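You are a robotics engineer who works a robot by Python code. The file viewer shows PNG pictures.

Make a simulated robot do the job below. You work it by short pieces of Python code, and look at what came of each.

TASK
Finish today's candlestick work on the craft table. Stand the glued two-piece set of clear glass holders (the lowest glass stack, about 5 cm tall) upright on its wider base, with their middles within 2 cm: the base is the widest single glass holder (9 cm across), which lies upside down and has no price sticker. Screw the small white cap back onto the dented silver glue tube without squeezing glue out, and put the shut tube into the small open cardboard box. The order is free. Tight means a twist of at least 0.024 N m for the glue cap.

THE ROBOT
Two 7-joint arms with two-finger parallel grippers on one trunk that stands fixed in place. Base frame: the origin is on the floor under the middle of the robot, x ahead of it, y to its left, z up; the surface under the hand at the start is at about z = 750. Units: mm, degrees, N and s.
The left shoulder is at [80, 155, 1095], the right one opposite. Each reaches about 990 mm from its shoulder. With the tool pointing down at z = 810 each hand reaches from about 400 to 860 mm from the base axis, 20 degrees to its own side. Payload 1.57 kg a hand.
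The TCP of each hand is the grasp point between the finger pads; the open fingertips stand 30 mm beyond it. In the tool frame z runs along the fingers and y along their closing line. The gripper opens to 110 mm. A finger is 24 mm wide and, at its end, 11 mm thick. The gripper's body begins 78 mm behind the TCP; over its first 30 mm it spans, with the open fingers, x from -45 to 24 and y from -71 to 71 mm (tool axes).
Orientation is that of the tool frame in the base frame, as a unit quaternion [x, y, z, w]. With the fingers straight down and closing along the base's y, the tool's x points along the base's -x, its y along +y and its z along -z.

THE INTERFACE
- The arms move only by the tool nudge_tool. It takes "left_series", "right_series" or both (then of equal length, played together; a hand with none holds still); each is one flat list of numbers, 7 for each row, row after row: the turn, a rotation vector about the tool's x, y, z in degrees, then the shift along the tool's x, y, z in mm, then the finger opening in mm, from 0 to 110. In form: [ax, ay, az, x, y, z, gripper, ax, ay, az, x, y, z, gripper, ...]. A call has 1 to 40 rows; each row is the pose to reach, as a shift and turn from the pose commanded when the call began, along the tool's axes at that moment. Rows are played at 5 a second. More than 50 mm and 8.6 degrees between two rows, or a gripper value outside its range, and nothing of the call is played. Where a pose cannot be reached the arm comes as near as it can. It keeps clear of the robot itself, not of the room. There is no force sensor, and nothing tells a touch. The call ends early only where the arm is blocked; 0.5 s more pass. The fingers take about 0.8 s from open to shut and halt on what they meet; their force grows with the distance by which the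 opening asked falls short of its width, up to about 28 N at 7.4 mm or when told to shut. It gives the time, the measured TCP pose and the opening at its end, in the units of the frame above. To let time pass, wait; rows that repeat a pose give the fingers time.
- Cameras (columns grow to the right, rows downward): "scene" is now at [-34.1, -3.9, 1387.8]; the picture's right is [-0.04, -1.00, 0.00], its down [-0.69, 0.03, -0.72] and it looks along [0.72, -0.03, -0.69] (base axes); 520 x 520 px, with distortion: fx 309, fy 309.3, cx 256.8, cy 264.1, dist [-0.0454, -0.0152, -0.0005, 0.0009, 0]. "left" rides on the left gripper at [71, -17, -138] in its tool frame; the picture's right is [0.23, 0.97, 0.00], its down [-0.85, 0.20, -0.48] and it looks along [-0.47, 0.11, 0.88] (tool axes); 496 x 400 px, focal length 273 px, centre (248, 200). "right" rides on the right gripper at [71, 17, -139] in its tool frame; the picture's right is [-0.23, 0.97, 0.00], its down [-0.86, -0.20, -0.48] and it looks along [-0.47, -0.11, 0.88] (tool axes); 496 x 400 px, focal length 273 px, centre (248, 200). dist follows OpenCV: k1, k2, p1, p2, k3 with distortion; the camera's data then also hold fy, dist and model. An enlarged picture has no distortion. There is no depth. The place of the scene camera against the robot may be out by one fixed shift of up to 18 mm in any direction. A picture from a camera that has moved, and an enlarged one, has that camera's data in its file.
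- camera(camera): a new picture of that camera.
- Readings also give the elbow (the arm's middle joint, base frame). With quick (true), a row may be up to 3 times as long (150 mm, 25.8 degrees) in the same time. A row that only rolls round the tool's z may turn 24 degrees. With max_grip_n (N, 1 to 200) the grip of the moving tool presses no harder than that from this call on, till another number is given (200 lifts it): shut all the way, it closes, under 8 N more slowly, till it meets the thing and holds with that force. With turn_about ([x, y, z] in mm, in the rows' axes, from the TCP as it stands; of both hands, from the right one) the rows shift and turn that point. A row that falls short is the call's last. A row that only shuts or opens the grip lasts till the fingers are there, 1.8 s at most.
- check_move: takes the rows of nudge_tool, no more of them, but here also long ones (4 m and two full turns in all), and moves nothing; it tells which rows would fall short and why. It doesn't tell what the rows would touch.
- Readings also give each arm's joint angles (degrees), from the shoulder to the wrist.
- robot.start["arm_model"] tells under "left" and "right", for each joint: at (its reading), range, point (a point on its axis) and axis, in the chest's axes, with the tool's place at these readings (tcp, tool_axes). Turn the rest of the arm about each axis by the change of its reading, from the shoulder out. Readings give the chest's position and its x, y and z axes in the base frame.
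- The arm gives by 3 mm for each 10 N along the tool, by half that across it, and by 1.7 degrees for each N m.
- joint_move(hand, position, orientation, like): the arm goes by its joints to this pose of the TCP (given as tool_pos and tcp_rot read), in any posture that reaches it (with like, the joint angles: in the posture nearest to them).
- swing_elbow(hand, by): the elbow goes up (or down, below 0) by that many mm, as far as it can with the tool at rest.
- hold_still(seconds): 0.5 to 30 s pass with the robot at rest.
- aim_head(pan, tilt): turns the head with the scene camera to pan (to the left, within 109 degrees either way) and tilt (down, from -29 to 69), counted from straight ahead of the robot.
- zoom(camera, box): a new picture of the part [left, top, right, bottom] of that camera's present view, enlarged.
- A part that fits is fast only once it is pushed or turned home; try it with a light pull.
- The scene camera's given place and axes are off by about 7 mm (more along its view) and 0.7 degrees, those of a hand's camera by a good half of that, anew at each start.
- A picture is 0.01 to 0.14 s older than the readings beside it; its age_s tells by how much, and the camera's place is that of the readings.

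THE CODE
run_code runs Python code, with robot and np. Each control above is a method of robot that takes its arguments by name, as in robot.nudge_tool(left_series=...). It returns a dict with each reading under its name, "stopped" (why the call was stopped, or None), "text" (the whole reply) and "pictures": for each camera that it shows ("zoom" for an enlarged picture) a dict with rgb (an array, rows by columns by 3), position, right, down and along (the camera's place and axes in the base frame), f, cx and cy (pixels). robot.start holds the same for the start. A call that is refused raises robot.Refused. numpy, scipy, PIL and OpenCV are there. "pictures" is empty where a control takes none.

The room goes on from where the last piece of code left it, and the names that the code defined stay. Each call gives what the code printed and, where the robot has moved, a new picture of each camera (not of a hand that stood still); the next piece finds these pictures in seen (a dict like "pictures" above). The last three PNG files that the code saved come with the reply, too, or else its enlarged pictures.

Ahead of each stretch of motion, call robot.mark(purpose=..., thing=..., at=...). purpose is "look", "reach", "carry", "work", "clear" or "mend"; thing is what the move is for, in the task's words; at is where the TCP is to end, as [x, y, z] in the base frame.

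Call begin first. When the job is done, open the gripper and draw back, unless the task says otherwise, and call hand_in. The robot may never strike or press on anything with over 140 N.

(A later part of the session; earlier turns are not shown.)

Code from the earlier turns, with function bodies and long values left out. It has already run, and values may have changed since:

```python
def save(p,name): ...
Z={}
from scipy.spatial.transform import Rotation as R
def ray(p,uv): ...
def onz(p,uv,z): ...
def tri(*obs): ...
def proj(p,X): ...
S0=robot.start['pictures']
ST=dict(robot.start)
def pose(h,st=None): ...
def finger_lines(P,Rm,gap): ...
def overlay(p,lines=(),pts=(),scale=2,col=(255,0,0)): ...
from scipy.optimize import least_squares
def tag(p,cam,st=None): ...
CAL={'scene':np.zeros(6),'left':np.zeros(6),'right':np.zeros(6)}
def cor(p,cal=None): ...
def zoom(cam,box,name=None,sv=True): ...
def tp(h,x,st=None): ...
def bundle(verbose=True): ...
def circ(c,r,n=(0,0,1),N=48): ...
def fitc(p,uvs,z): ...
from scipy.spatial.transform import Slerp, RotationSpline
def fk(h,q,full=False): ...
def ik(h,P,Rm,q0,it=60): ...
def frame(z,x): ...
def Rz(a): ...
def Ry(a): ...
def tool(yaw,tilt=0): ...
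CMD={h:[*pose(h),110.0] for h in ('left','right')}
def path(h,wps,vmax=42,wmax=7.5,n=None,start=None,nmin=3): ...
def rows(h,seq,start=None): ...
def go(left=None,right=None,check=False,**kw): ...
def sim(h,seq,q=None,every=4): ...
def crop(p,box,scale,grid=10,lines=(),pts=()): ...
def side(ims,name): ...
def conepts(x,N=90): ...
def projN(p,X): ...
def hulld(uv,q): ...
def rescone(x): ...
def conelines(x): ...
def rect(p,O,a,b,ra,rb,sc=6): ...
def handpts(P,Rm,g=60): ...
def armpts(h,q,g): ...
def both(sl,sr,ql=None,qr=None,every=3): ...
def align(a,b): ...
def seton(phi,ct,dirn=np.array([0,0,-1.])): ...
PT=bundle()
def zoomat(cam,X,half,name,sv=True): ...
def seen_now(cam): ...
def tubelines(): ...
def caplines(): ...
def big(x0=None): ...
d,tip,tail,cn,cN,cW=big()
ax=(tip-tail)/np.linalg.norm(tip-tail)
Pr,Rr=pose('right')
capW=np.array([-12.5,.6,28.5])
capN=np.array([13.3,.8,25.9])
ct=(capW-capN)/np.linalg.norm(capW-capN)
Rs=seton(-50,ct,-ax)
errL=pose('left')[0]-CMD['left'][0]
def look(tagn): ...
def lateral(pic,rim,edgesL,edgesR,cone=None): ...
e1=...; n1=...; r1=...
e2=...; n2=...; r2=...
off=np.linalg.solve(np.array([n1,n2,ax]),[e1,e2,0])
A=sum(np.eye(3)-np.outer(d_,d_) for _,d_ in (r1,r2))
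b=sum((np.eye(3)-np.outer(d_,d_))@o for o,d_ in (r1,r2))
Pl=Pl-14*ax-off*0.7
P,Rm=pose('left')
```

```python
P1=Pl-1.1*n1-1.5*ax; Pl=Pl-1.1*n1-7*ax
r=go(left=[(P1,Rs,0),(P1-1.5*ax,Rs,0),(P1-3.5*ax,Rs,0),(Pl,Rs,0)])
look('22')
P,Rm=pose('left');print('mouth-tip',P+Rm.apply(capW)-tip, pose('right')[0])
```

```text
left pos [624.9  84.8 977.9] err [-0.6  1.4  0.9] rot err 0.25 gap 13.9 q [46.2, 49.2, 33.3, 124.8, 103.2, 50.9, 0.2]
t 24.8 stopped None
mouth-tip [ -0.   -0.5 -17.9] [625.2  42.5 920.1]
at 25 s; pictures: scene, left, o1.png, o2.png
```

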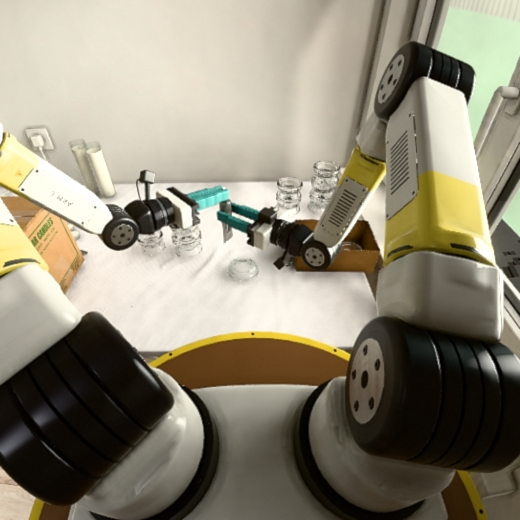

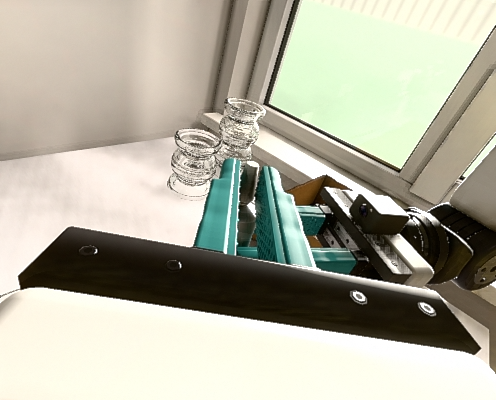

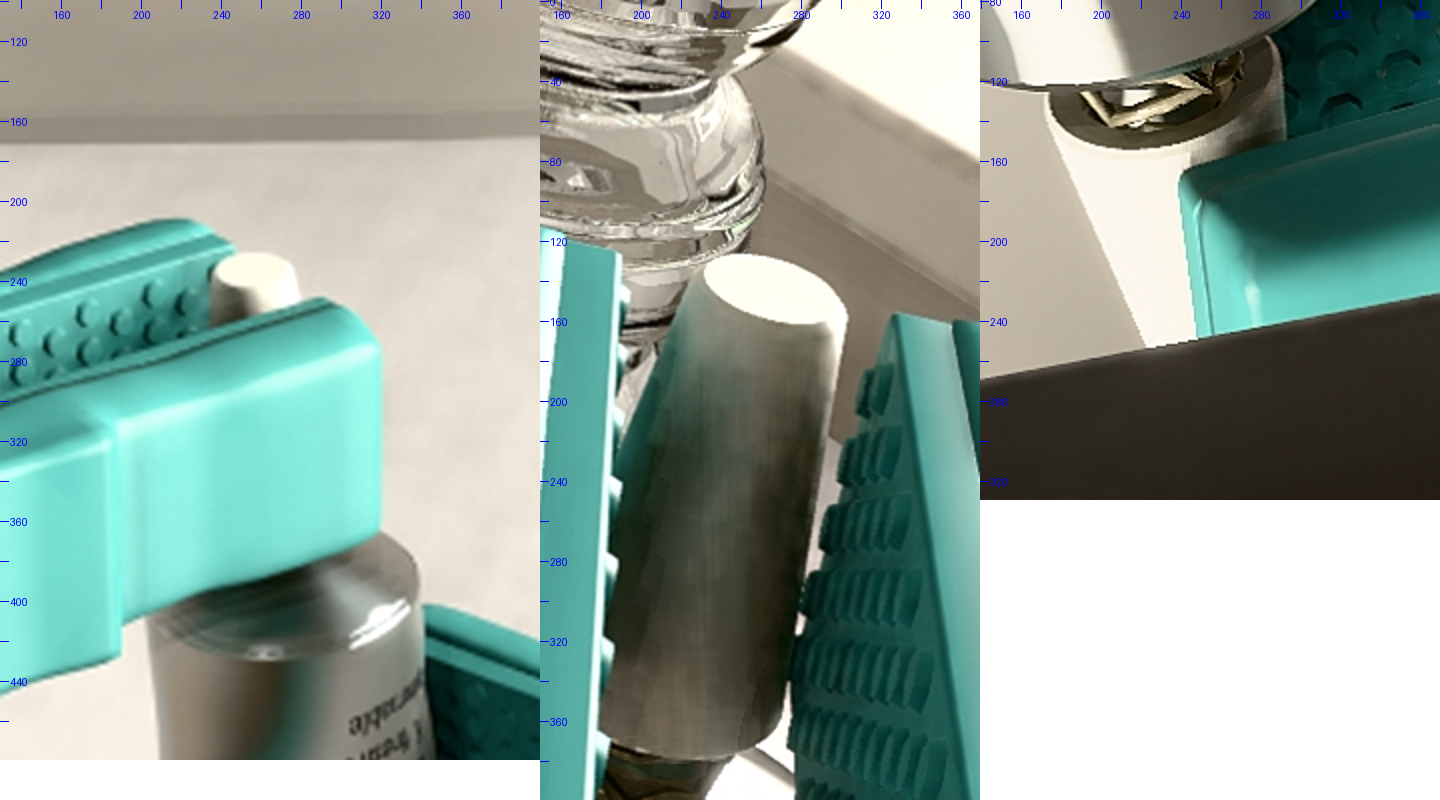

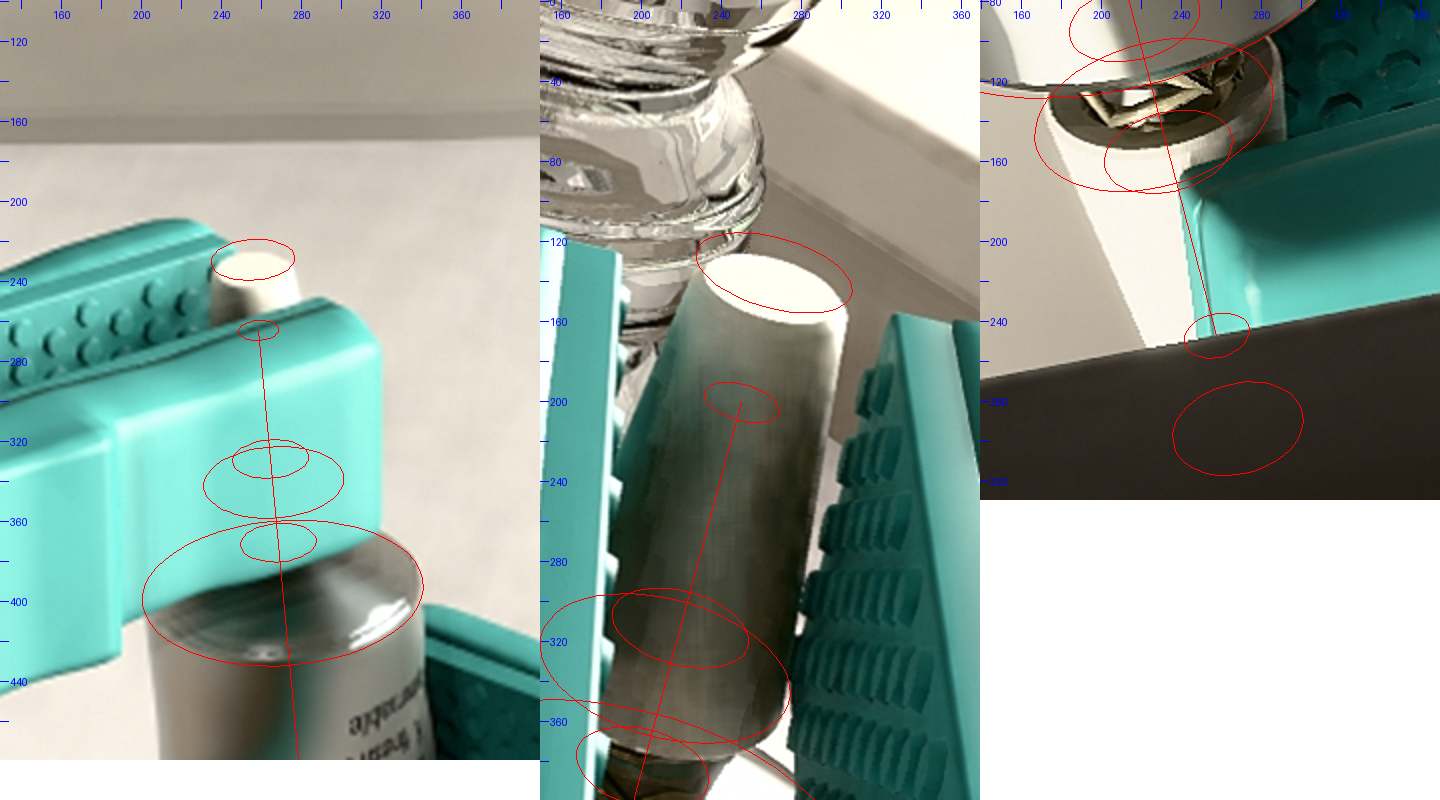

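```python
def coax(yaw): 
    r=tool(yaw,0); return align(r.apply([0,0,1]),-ax)*r
Pl0,Rl0,_=CMD['left']
def swing(yaw,h=-15.5,n=None):
    Re=coax(yaw); c0=np.array([0,0,27.]); C0=Pl0+Rl0.apply(c0); C1=tip+(h+3)*ax
    seq=path('left',[(C1,Re,40)],start=(C0,Rl0,40),n=n)
    out=[]
    for i,(C,Rm,g) in enumerate(seq):
        f=(i+1)/len(seq); out.append((C+ax*10*np.sin(np.pi*f)-Rm.apply(c0),Rm,40))
    return out
sl=[(Pl0,Rl0,40)]*3+swing(150)
ql,qr=both(sl,None,every=2); print(go(sl,check=True))
for yaw in (150,165,175):
    s2=swing(yaw); q=np.array(ST['left_joint angles'])
    for P,Rm,g in s2:q,e=ik('left',P,Rm,q)
    print(yaw,len(s2),q)
```

```text
0 gap 31 minz 937 831 [626.  83. 977.] [ 46.  50.  33. 124. 103.  50.   1.] [627.  41. 920.] [ 10.  58.   7. 119. -61. -76.  -6.] 
2 gap 31 minz 937 831 [626.  83. 977.] [ 46.  50.  33. 124. 103.  50.   1.] [627.  41. 920.] [ 10.  58.   7. 119. -61. -76.  -6.] 
4 gap 35 minz 953 831 [626.  83. 984.] [ 44.  44.  33. 125. 106.  45.   5.] [627.  41. 920.] [ 10.  58.   7. 119. -61. -76.  -6.] 
6 gap 38 minz 966 831 [626.  81. 994.] [ 40.  34.  35. 125. 104.  28.  22.] [627.  41. 920.] [ 10.  58.   7. 119. -61. -76.  -6.] 
8 gap 40 minz 967 831 [ 629.   77. 1000.] [ 28.  27.  28. 120.  68.  16.  70.] [627.  41. 920.] [ 10.  58.   7. 119. -61. -76.  -6.] 
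10 gap 41 minz 968 831 [ 633.   73. 1003.] [ -5.  25.  -4. 111.  33.  27. 117.] [627.  41. 920.] [ 10.  58.   7. 119. -61. -76.  -6.] 
12 gap 39 minz 968 831 [ 637.   68. 1002.] [-21.  31. -19.  99.  15.  43. 142.] [627.  41. 920.] [ 10.  58.   7. 119. -61. -76.  -6.] 
14 gap 36 minz 966 831 [641.  65. 998.] [-26.  38. -24.  88.   9.  58. 152.] [627.  41. 920.] [ 10.  58.   7. 119. -61. -76.  -6.] 
15 gap 33 minz 964 831 [642.  64. 995.] [-27.  39. -24.  87.   8.  59. 153.] [627.  41. 920.] [ 10.  58.   7. 119. -61. -76.  -6.] 
every row is in reach
150 13 [-26.6  39.2 -24.3  86.8   8.5  59.2 152.6]
165 14 [-29.9  40.3 -29.6  86.8  12.5  59.7 164.6]
175 14 [ 21.6  48.6  53.7  86.8 133.1 -72.3  37.2]
at 25 s; pictures: scene
```

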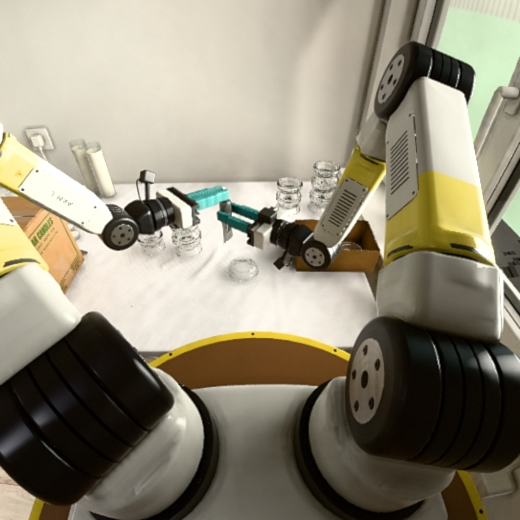

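```python
robot.mark(purpose='reach',thing='small white cap (regrip from above for screwing)',at=[float(x) for x in tip+12*ax])
r=go(left=[(Pl0,Rl0,46)])
def look(tagn,lines=False):
    c0=tip-12*ax
    a=zoomat('scene',c0,20,'s'+tagn,False);b=zoomat('left',c0,33,'l'+tagn,False)
    c=zoom('right',[218,192,300,258],'r'+tagn,False)
    L=tubelines() if lines else ()
    side([crop(a,(110,60,410,460),1.8,20,lines=L),crop(b,(100,0,400,400),1.8,20,lines=L),crop(c,(110,130,370,370),2,20,lines=L)],'o1.png')
look('23')
```

```text
left pos [624.   85.  978.5] err [-1.5  1.6  1.5] rot err 0.19 gap 45.7 q [46.3, 49.2, 33.3, 124.8, 103.1, 50.9, 0.4]
t 25.5 stopped None
at 26 s; pictures: scene, left, o1.png
```

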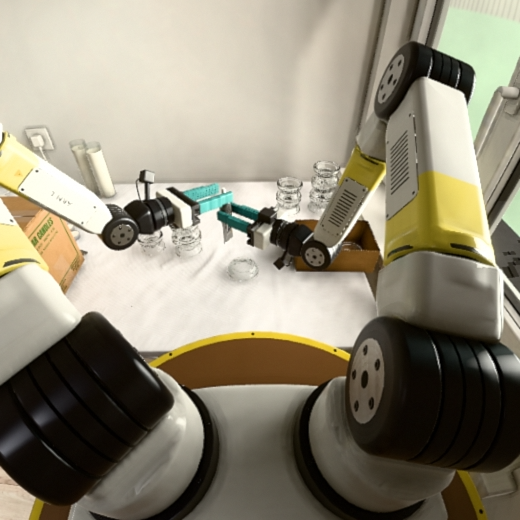

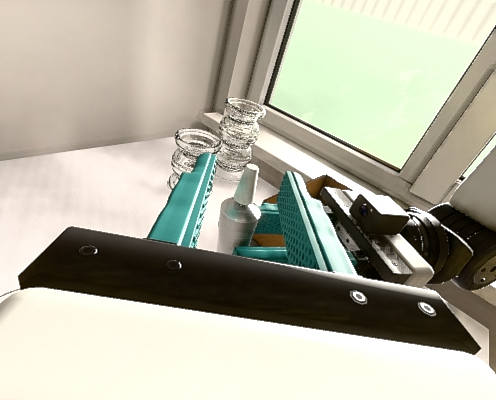

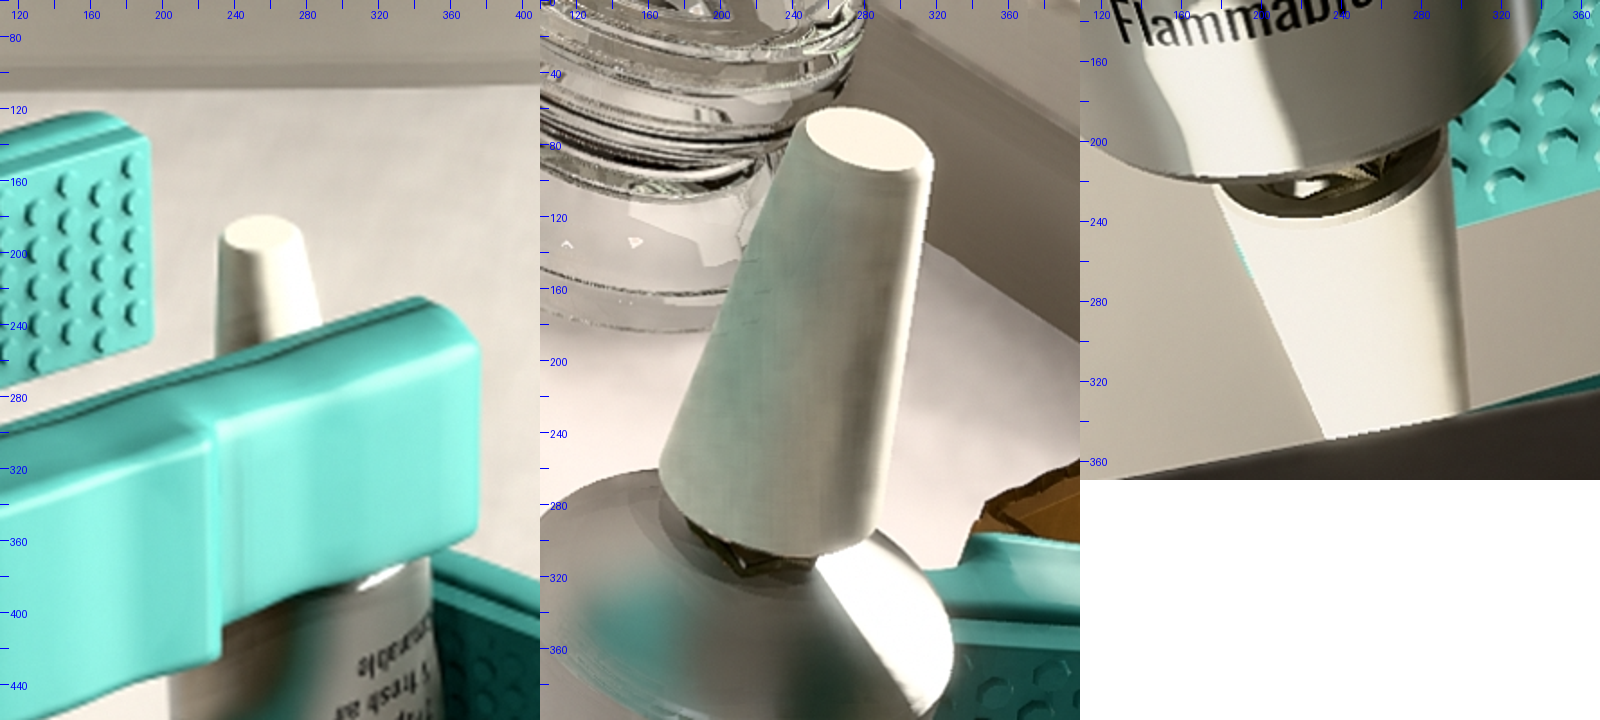

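```python
c0=np.array([0,0,27.]); C0=Pl0+Rl0.apply(c0); C1=tip-13*ax
Rmid=Slerp([0,1],R.concatenate([Rl0,coax(115)]))(0.6)
seq=path('left',[(tip+2*ax,Rmid,46),(C1,coax(155),36)],start=(C0,Rl0,46),wmax=7)
sl=[(C-Rm.apply(c0),Rm,g) for C,Rm,g in seq]
ql,qr=both(sl,None,every=2); t=go(sl,check=True);print(t)
if t.startswith('every') and ql[5]>30:
    r=go(sl); look('24')
```

```text
0 gap 32 minz 941 831 [626.  83. 978.] [ 46.  49.  33. 124. 103.  49.   2.] [627.  41. 920.] [ 10.  58.   7. 119. -61. -76.  -6.] 
2 gap 34 minz 966 831 [627.  83. 987.] [ 42.  40.  33. 123.  98.  39.  13.] [627.  41. 920.] [ 10.  58.   7. 119. -61. -76.  -6.] 
4 gap 37 minz 969 831 [629.  82. 996.] [ 36.  32.  30. 120.  79.  28.  38.] [627.  41. 920.] [ 10.  58.   7. 119. -61. -76.  -6.] 
6 gap 40 minz 972 831 [ 632.   79. 1002.] [ 18.  27.  16. 113.  50.  28.  72.] [627.  41. 920.] [ 10.  58.   7. 119. -61. -76.  -6.] 
8 gap 42 minz 973 831 [ 634.   75. 1006.] [  0.  26.  -0. 107.  30.  33. 100.] [627.  41. 920.] [ 10.  58.   7. 119. -61. -76.  -6.] 
10 gap 42 minz 971 831 [ 636.   71. 1005.] [-14.  28. -12. 102.  18.  39. 125.] [627.  41. 920.] [ 10.  58.   7. 119. -61. -76.  -6.] 
12 gap 38 minz 968 831 [ 639.   67. 1001.] [-23.  33. -20.  95.  12.  49. 144.] [627.  41. 920.] [ 10.  58.   7. 119. -61. -76.  -6.] 
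14 gap 34 minz 964 831 [641.  64. 995.] [-27.  39. -25.  88.   9.  58. 156.] [627.  41. 920.] [ 10.  58.   7. 119. -61. -76.  -6.] 
15 gap 33 minz 964 831 [642.  64. 995.] [-27.  39. -25.  87.   9.  59. 157.] [627.  41. 920.] [ 10.  58.   7. 119. -61. -76.  -6.] 
every row is in reach
left pos [640.   64.9 996. ] err [-1.8  0.9  1.4] rot err 0.30 gap 36.6 q [-28.2, 38.5, -26.1, 88.2, 9.3, 58.6, 156.9]
t 29.6 stopped None
at 30 s; pictures: scene, right, left, o1.png
```

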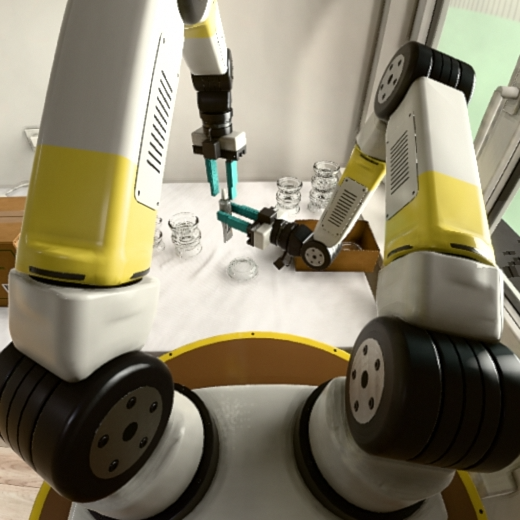

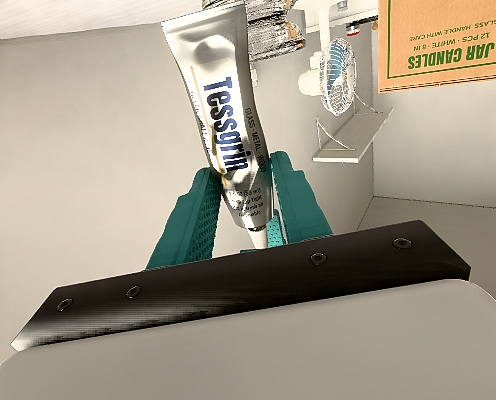

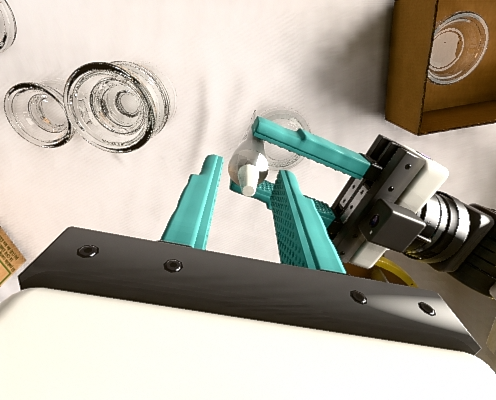

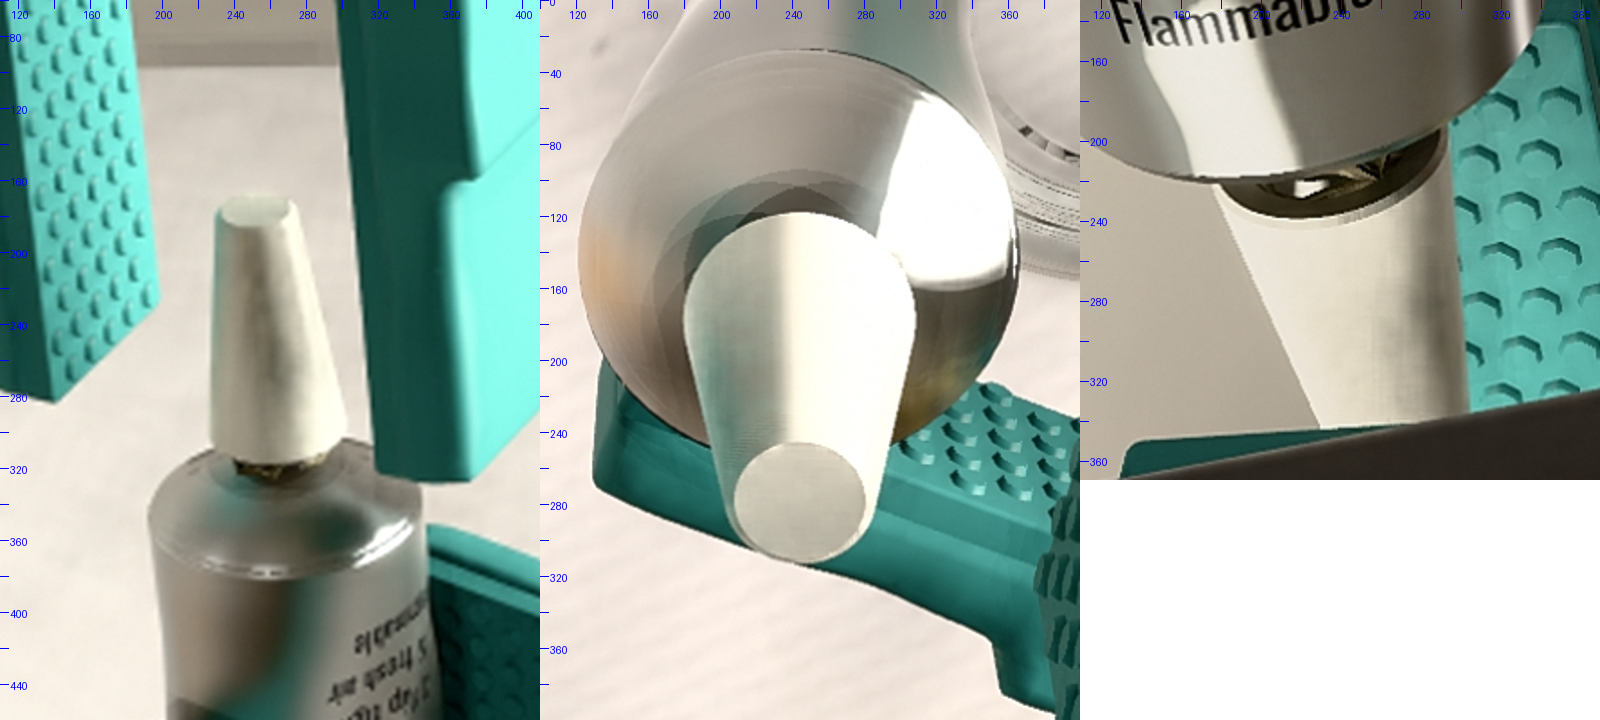

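```python
NOM={}
for h in ('left','right'):
    p=S0[h];P,Rm=pose(h,robot.start);NOM[h]={'position':Rm.inv().apply(p['position']-P),**{k:Rm.inv().apply(p[k]) for k in ('right','down','along')}}
print(NOM)
rr=robot.zoom(camera='left',box=[0,0,100,80]);print([k for k in rr]); print(rr.get('left_tool_pos'),ST['left_tool_pos'],rr['pictures']['zoom']['position'],Z['l24']['position'],tp('left',NOM['left']['position']))
def fitcap(views,x0=None,axis=None):
    axis=ax if axis is None else axis
    def mk(x):
        a_=axis+np.array([x[3],x[4],0]);a_/=np.linalg.norm(a_);return np.r_[x[:3]+25.9*a_,x[:3],4.25,7.44]
    def f(x):
        a,b=conepts(mk(x),60);r=[x[3]/.05*.3,x[4]/.05*.3]
        for k,(sil,rim) in views.items():
            p=cor(Z[k]);s=np.linalg.norm(x[:3]-p['position'])/p['f']
            r+=list(hulld(projN(p,np.r_[a,b]),sil)*s)
            if rim: r+=list(hulld(projN(p,b),rim)*s)
        return np.array(r)
    s=least_squares(f,np.r_[tip-21*ax,0.001,0.001],diff_step=None,x_scale=[1,1,1,.03,.03])
    with np.printoptions(precision=2): print('mouth',s.x[:3],'tilt',np.degrees(s.x[3:]),'res',np.abs(s.fun).max())
    return s.x[:3]
V={'s24':([(228.5,178),(226,295),(275,178),(302,295),(252,167),(265,315.5)],None),
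'l24':([(179.5,178),(195,140),(243,117),(290,138),(308,178),(203,280),(284,280),(245,312)],None),
'r24':([(180,232),(228,342),(294,200),(304,332)],[(228,244),(200,241),(270,230)])}
M=fitcap(V); P,Rm=pose('left'); print('in left tool',Rm.inv().apply(M-P),'vs tip',M-tip)
for ks in (('s24','l24'),('l24','r24'),('s24','r24')):
    M_=fitcap({k:V[k] for k in ks});print(ks,Rm.inv().apply(M_-P))
zoom('left',[195,140,300,225],'l25',False)
crop(Z['l25'],(0,0,496,400),2,20,lines=finger_lines(P,Rm,36.6+1.3)).save('o1.png')
```

```text
{'left': {'position': array([  72.5,  -16.9, -137.5]), 'right': array([0.2, 1. , 0. ]), 'down': array([-0.9,  0.2, -0.5]), 'along': array([-0.5,  0.1,  0.9])}, 'right': {'position': array([  71.7,   16.9, -138.3]), 'right': array([-0.2,  1. ,  0. ]), 'down': array([-0.9, -0.2, -0.5]), 'along': array([-0.5, -0.1,  0.9])}}
['stopped', 'text', '4.96 times; it has an f, cx and cy of its own', 'pictures']
None [640.0, 64.9, 996.0] [ 714.9   51.1 1133.5] [ 714.9   51.1 1133.5] [ 715.5   51.7 1132.2]
mouth [640.79  63.57 959.82] tilt [-0.13 -0.36] res 0.980064879428167
in left tool [ 1.7  0.  36.2] vs tip [ -0.7  -0.2 -20.8]
mouth [640.21  63.45 960.26] tilt [1.09 0.19] res 0.9252745181015715
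('s24', 'l24') [ 1.2  0.4 35.7]
mouth [640.72  63.89 959.78] tilt [-0.   -0.15] res 0.6817787941065239
('l24', 'r24') [ 1.5 -0.2 36.2]
mouth [641.12  63.26 959.48] tilt [-0.24 -0.7 ] res 0.7597265775422675
('s24', 'r24') [ 2.1  0.2 36.5]
at 30 s; pictures: o1.png
```

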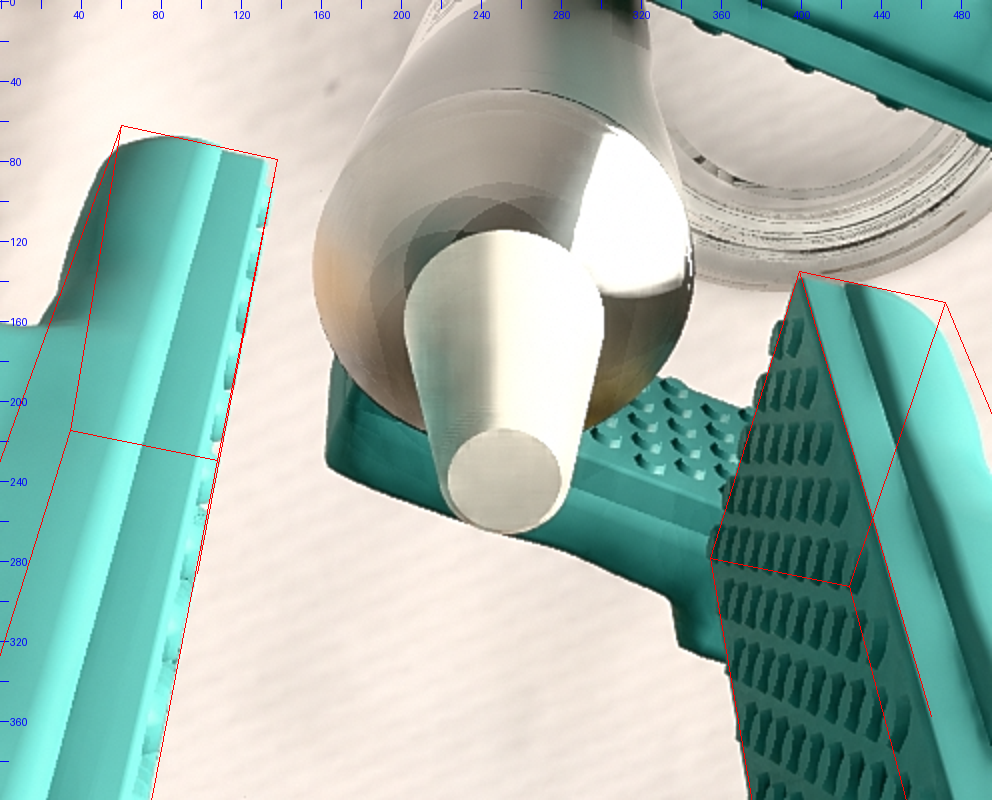

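```python
P0,R0,_=CMD['left']; Pk=P0+R0.apply([1.4,0,6.2])
robot.mark(purpose='reach',thing='small white cap',at=[float(x) for x in Pk])
r=go(left=path('left',[(Pk,R0,24)]))
r=go(left=[(Pk,R0,0)],max_grip_n=5)
SB=[204,166,244,206]
def look(tagn):
    a=zoom('scene',SB,'s'+tagn,False);b=zoom('left',[207,140,289,206],'l'+tagn,False)
    c=zoom('right',[218,192,300,258],'r'+tagn,False)
    side([crop(a,(110,60,410,460),1.8,20),crop(b,(100,0,400,400),1.8,20),crop(c,(110,130,370,370),2,20)],'o1.png')
look('26')
```

```text
left pos [641.8  63.4 989.7] err [-1.1  0.1  1.3] rot err 0.18 gap 23.5 q [-28.0, 39.3, -26.0, 87.9, 9.5, 58.4, 156.9]
t 30.5 stopped None
left pos [641.7  63.7 989.7] err [-1.2  0.4  1.3] rot err 0.30 gap 14.2 q [-28.1, 39.2, -26.0, 88.2, 9.5, 58.0, 156.9]
t 32.1 stopped None
at 32 s; pictures: scene, right, left, o1.png
```

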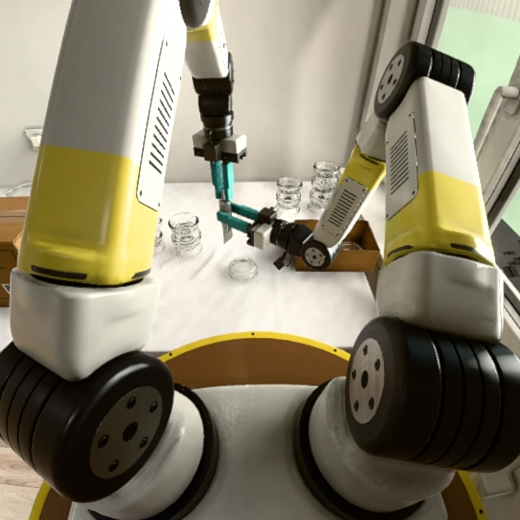

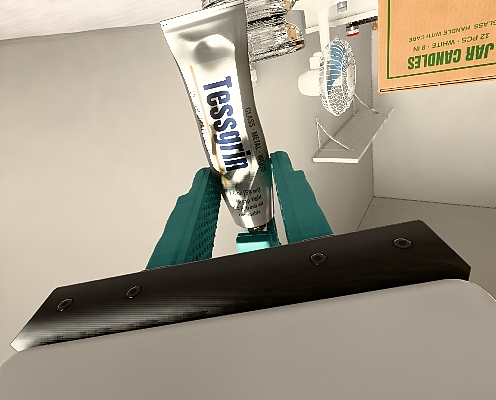

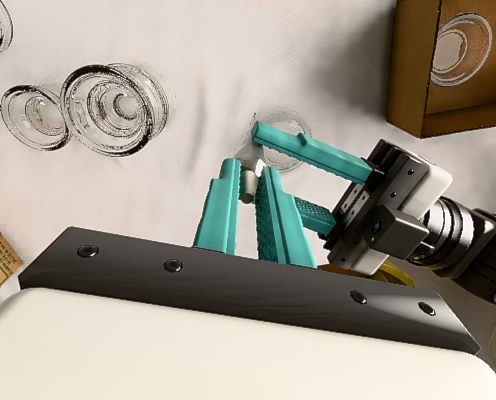

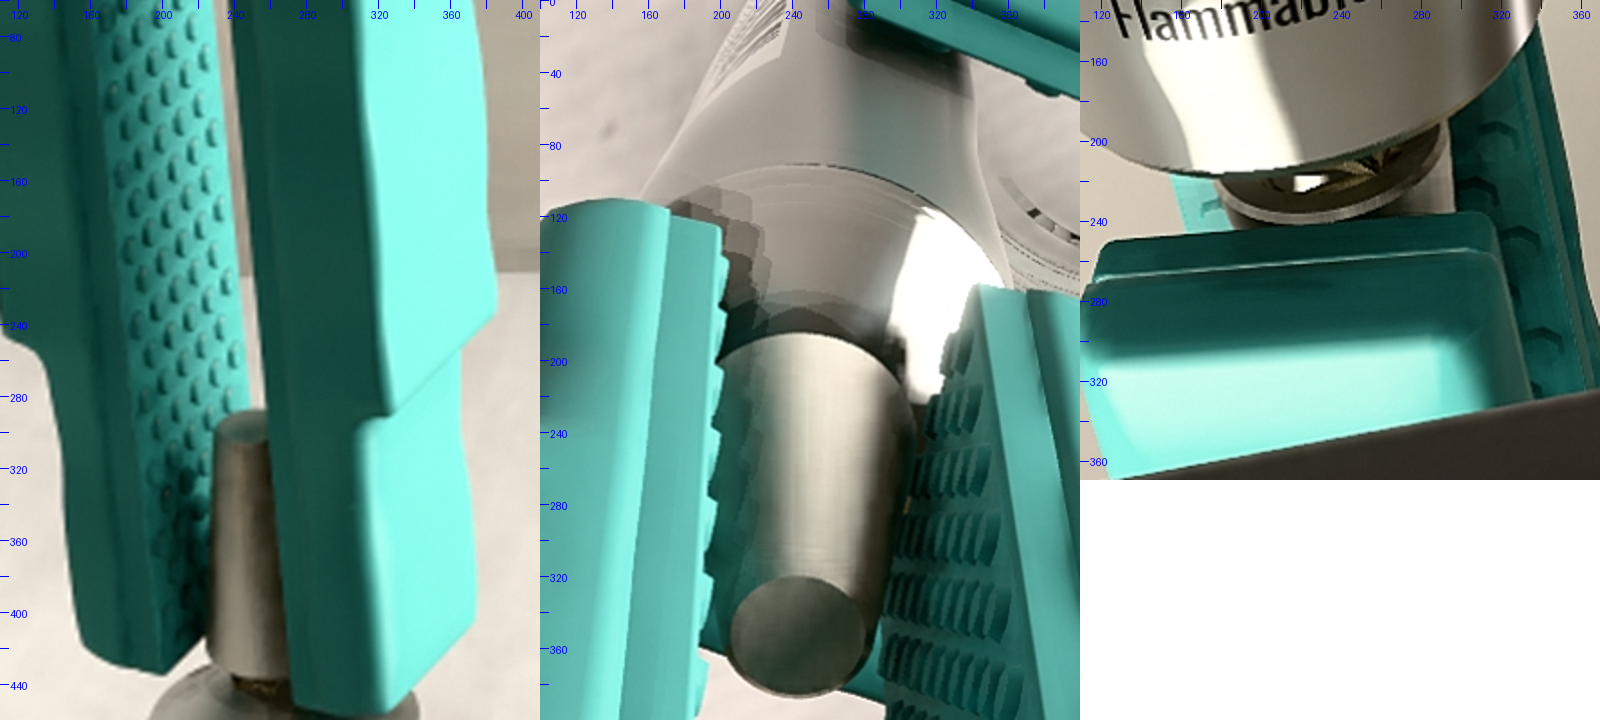

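```python
def roll(deg,feed,g=0,step=18,shift=(0,0,0)):
    P0,R0,_=CMD['left'];N=int(np.ceil(abs(deg)/step))+1
    k=np.arange(N)+.5;v=np.minimum(1,np.minimum(k,N-k));u=np.cumsum(v)/v.sum()
    return [(P0+R0.apply([0,0,feed*f])+np.array(shift)*f,R0*Rz(deg*f),g) for f in u]
SB=[204,176,244,216]
robot.mark(purpose='work',thing='screw the small white cap on',at=[float(x) for x in Pk])
s=roll(120,0.8);print(go(s,check=True))
r=go(s); look('27')
```

```text
every row is in reach
left pos [640.6  63.3 989.3] err [-2.3 -0.   1.7] rot err 0.24 gap 14.2 q [-8.5, 36.7, 3.4, 88.4, -11.4, 58.1, 52.8]
t 34.2 stopped None
at 34 s; pictures: scene, left, o1.png
```

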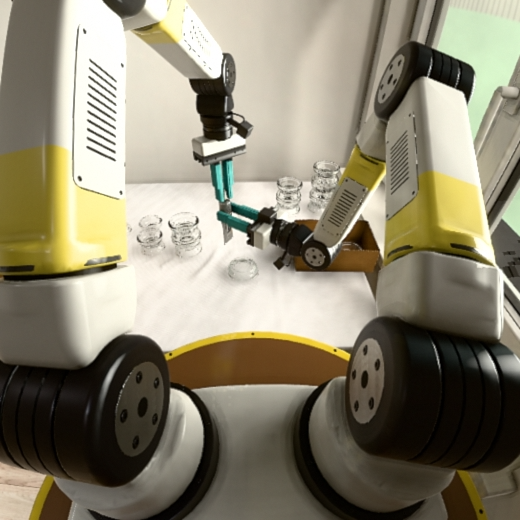

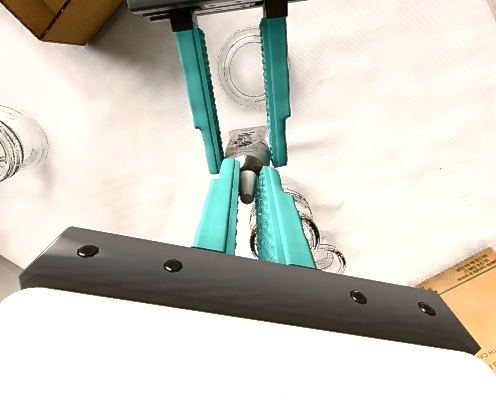

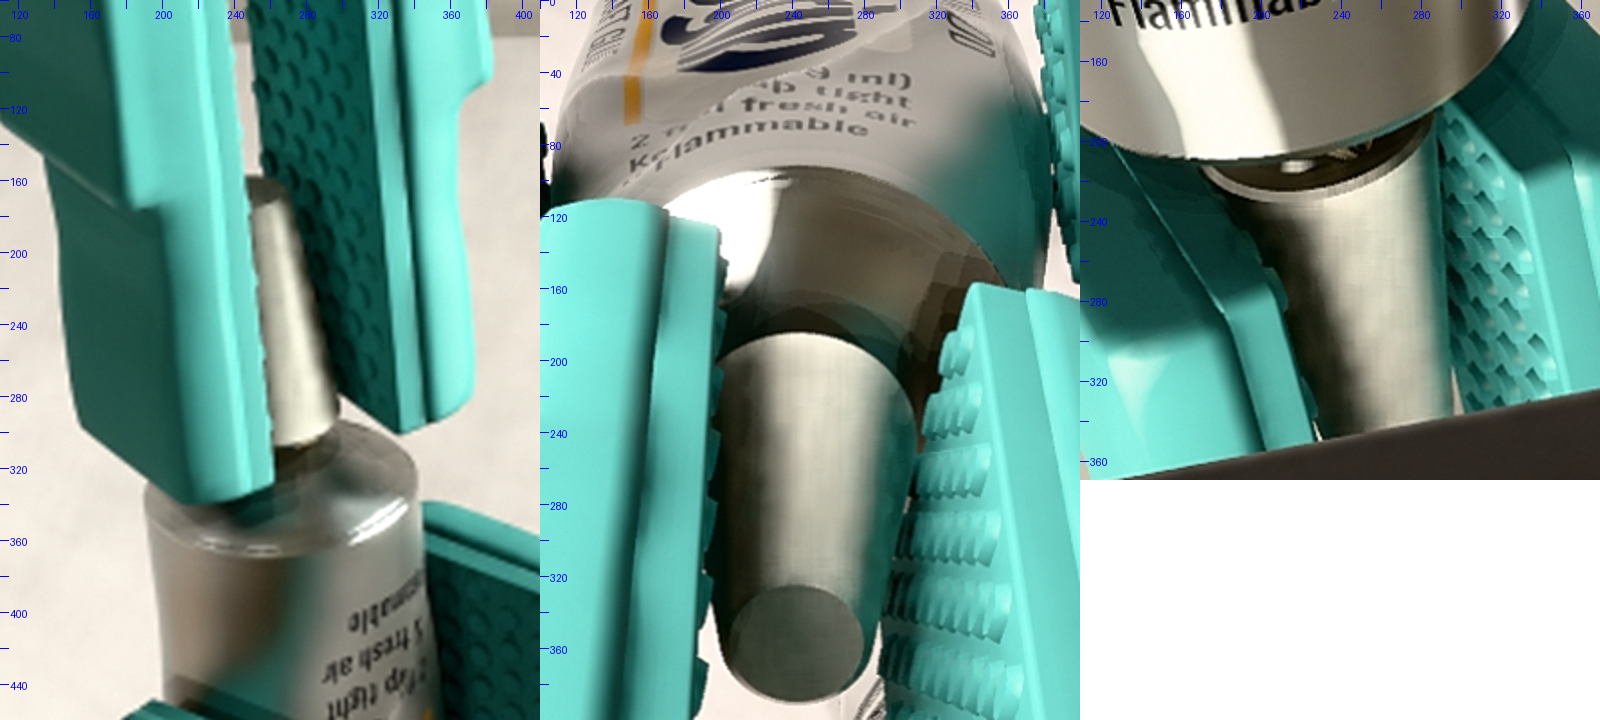

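```python
s=roll(130,0.6,shift=(0.5,0,0));t=go(s,check=True);print(t)
r=go(s); look('28')
```

```text
every row is in reach
left pos [642.   63.8 987.5] err [-1.4  0.5  0.5] rot err 0.28 gap 14.2 q [10.5, 41.0, 32.7, 88.0, -31.9, 63.5, -62.6]
t 36.4 stopped None
at 36 s; pictures: scene, right, left, o1.png
```

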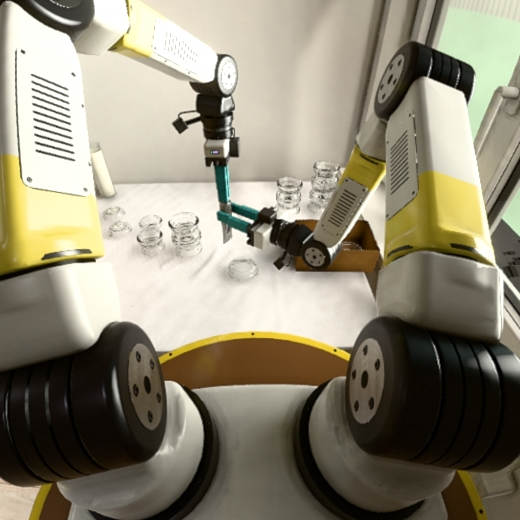

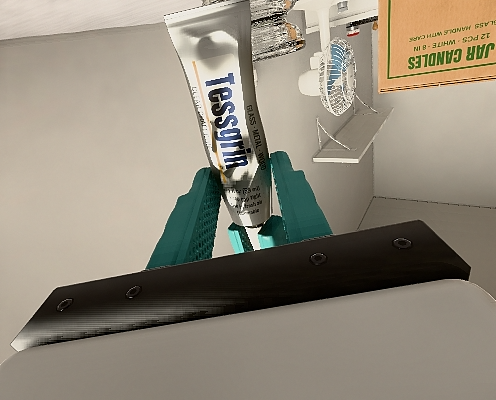

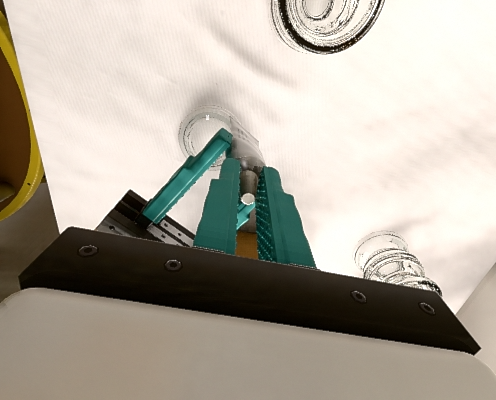

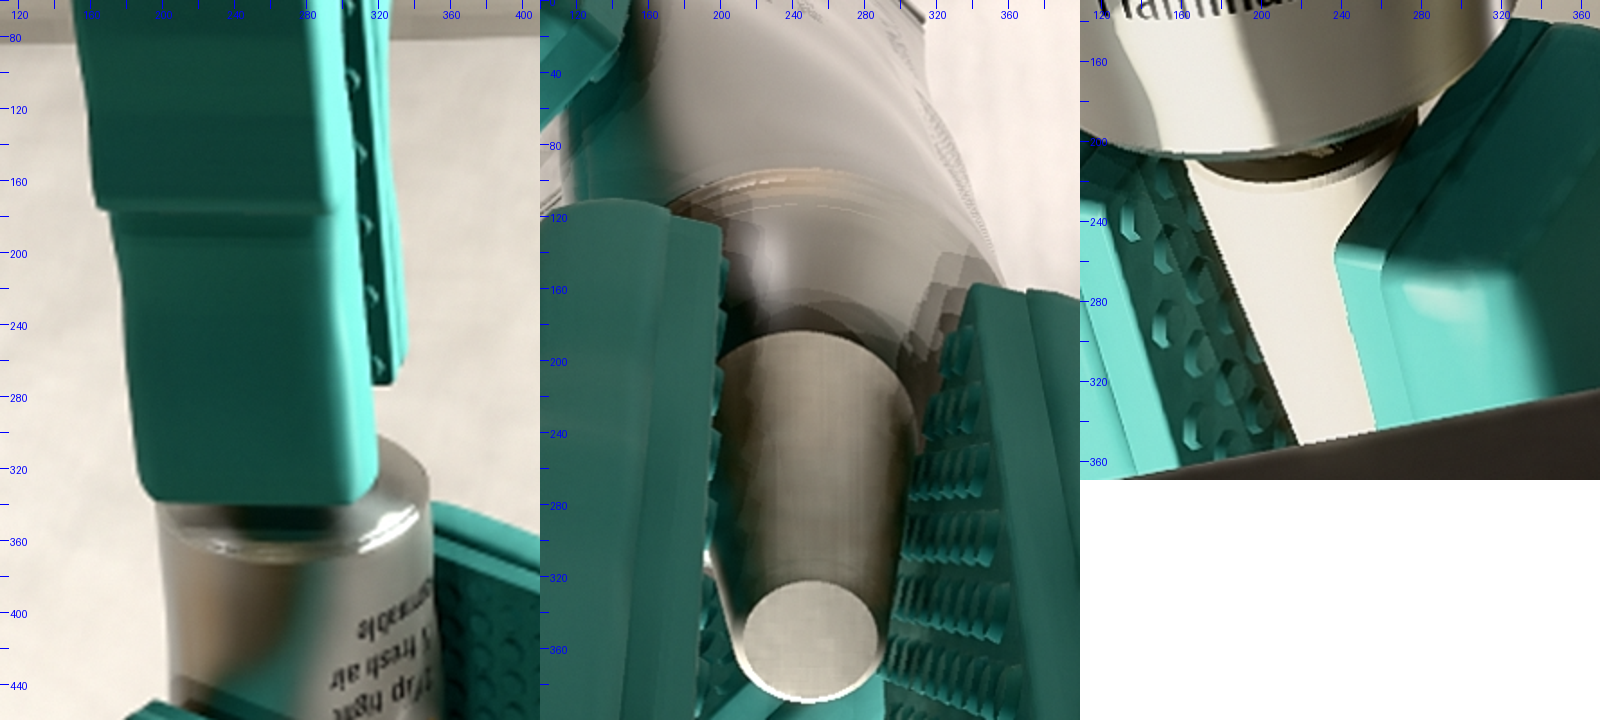

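```python
s=roll(110,0.5,shift=(-0.7,0.3,0));t=go(s,check=True);print(t)
if t.startswith('every'):
    r=go(s); look('29')
```

```text
every row is in reach
left pos [641.6  63.7 987.5] err [-1.1  0.1  1. ] rot err 0.31 gap 14.1 q [23.1, 49.6, 56.0, 88.2, -49.1, 72.4, -161.3]
t 38.3 stopped None
at 38 s; pictures: scene, right, left, o1.png
```

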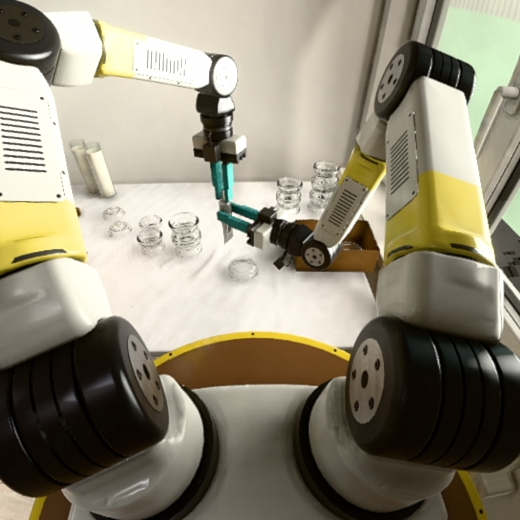

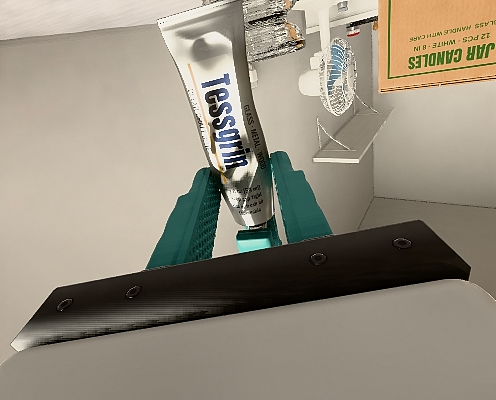

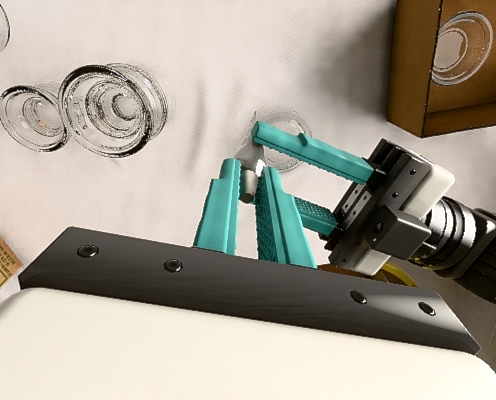

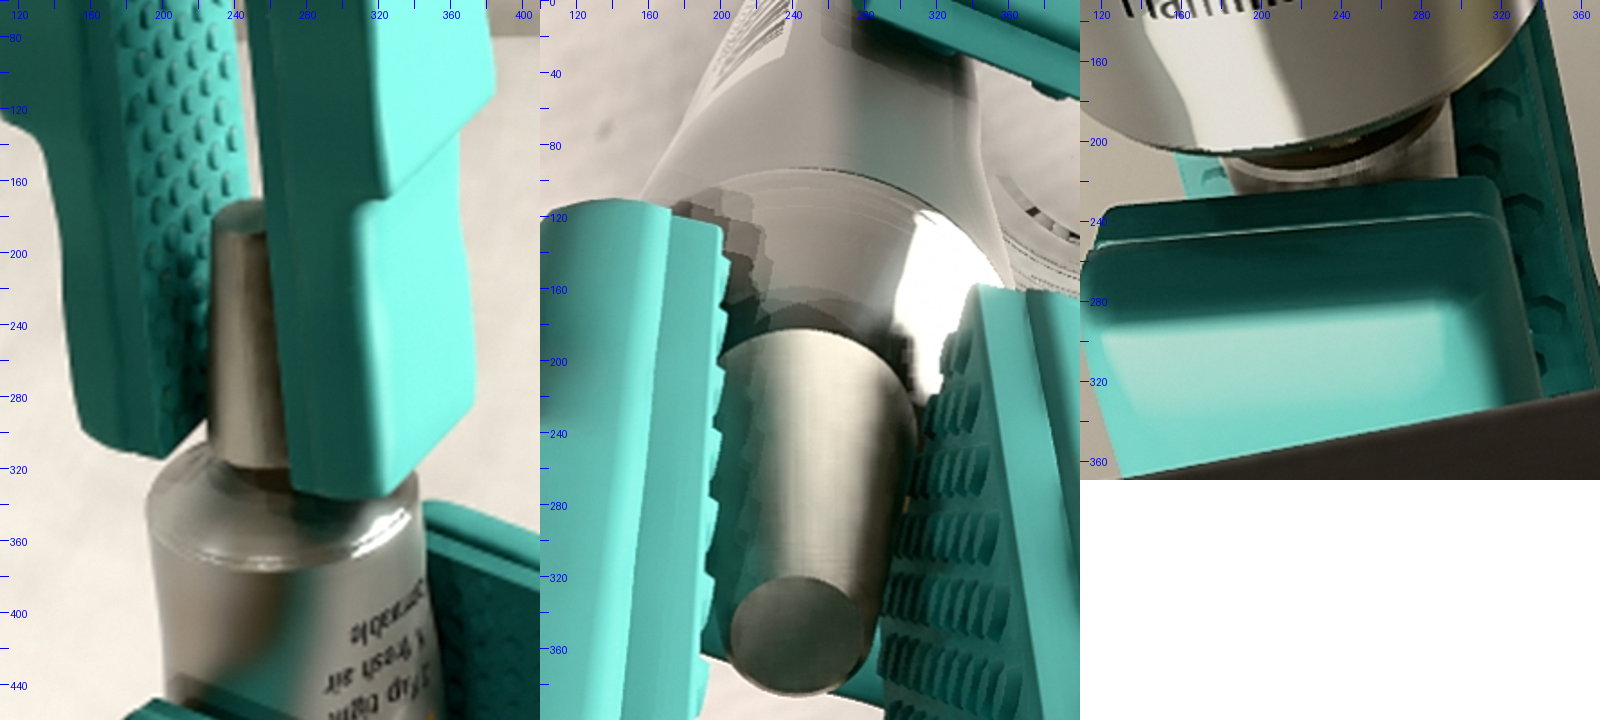

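```python
P0,R0,_=CMD['left']
s=[(P0,R0,28)]*3+roll(-270,0,g=28,step=23)
t=go(s,check=True);print(t)
robot.mark(purpose='work',thing='screw the small white cap on (wind back for a second stroke)',at=[float(x) for x in P0])
r=go(s); look('30')
```

```text
left hand would fall short: row 12, 13, 14, 15, 16 (row 12: joint 6, 7 at its end (1 is at the shoulder); short by 1.0 mm and 143.0 degrees; another posture of the arm reaches the last pose)
left pos [641.4  64.9 986.8] err [-1.3  1.3  0.3] rot err 0.20 gap 28.0 q [-13.6, 36.8, -4.4, 88.5, -5.9, 57.3, 78.6]
t 42.4 stopped None
at 42 s; pictures: scene, right, left, o1.png
```

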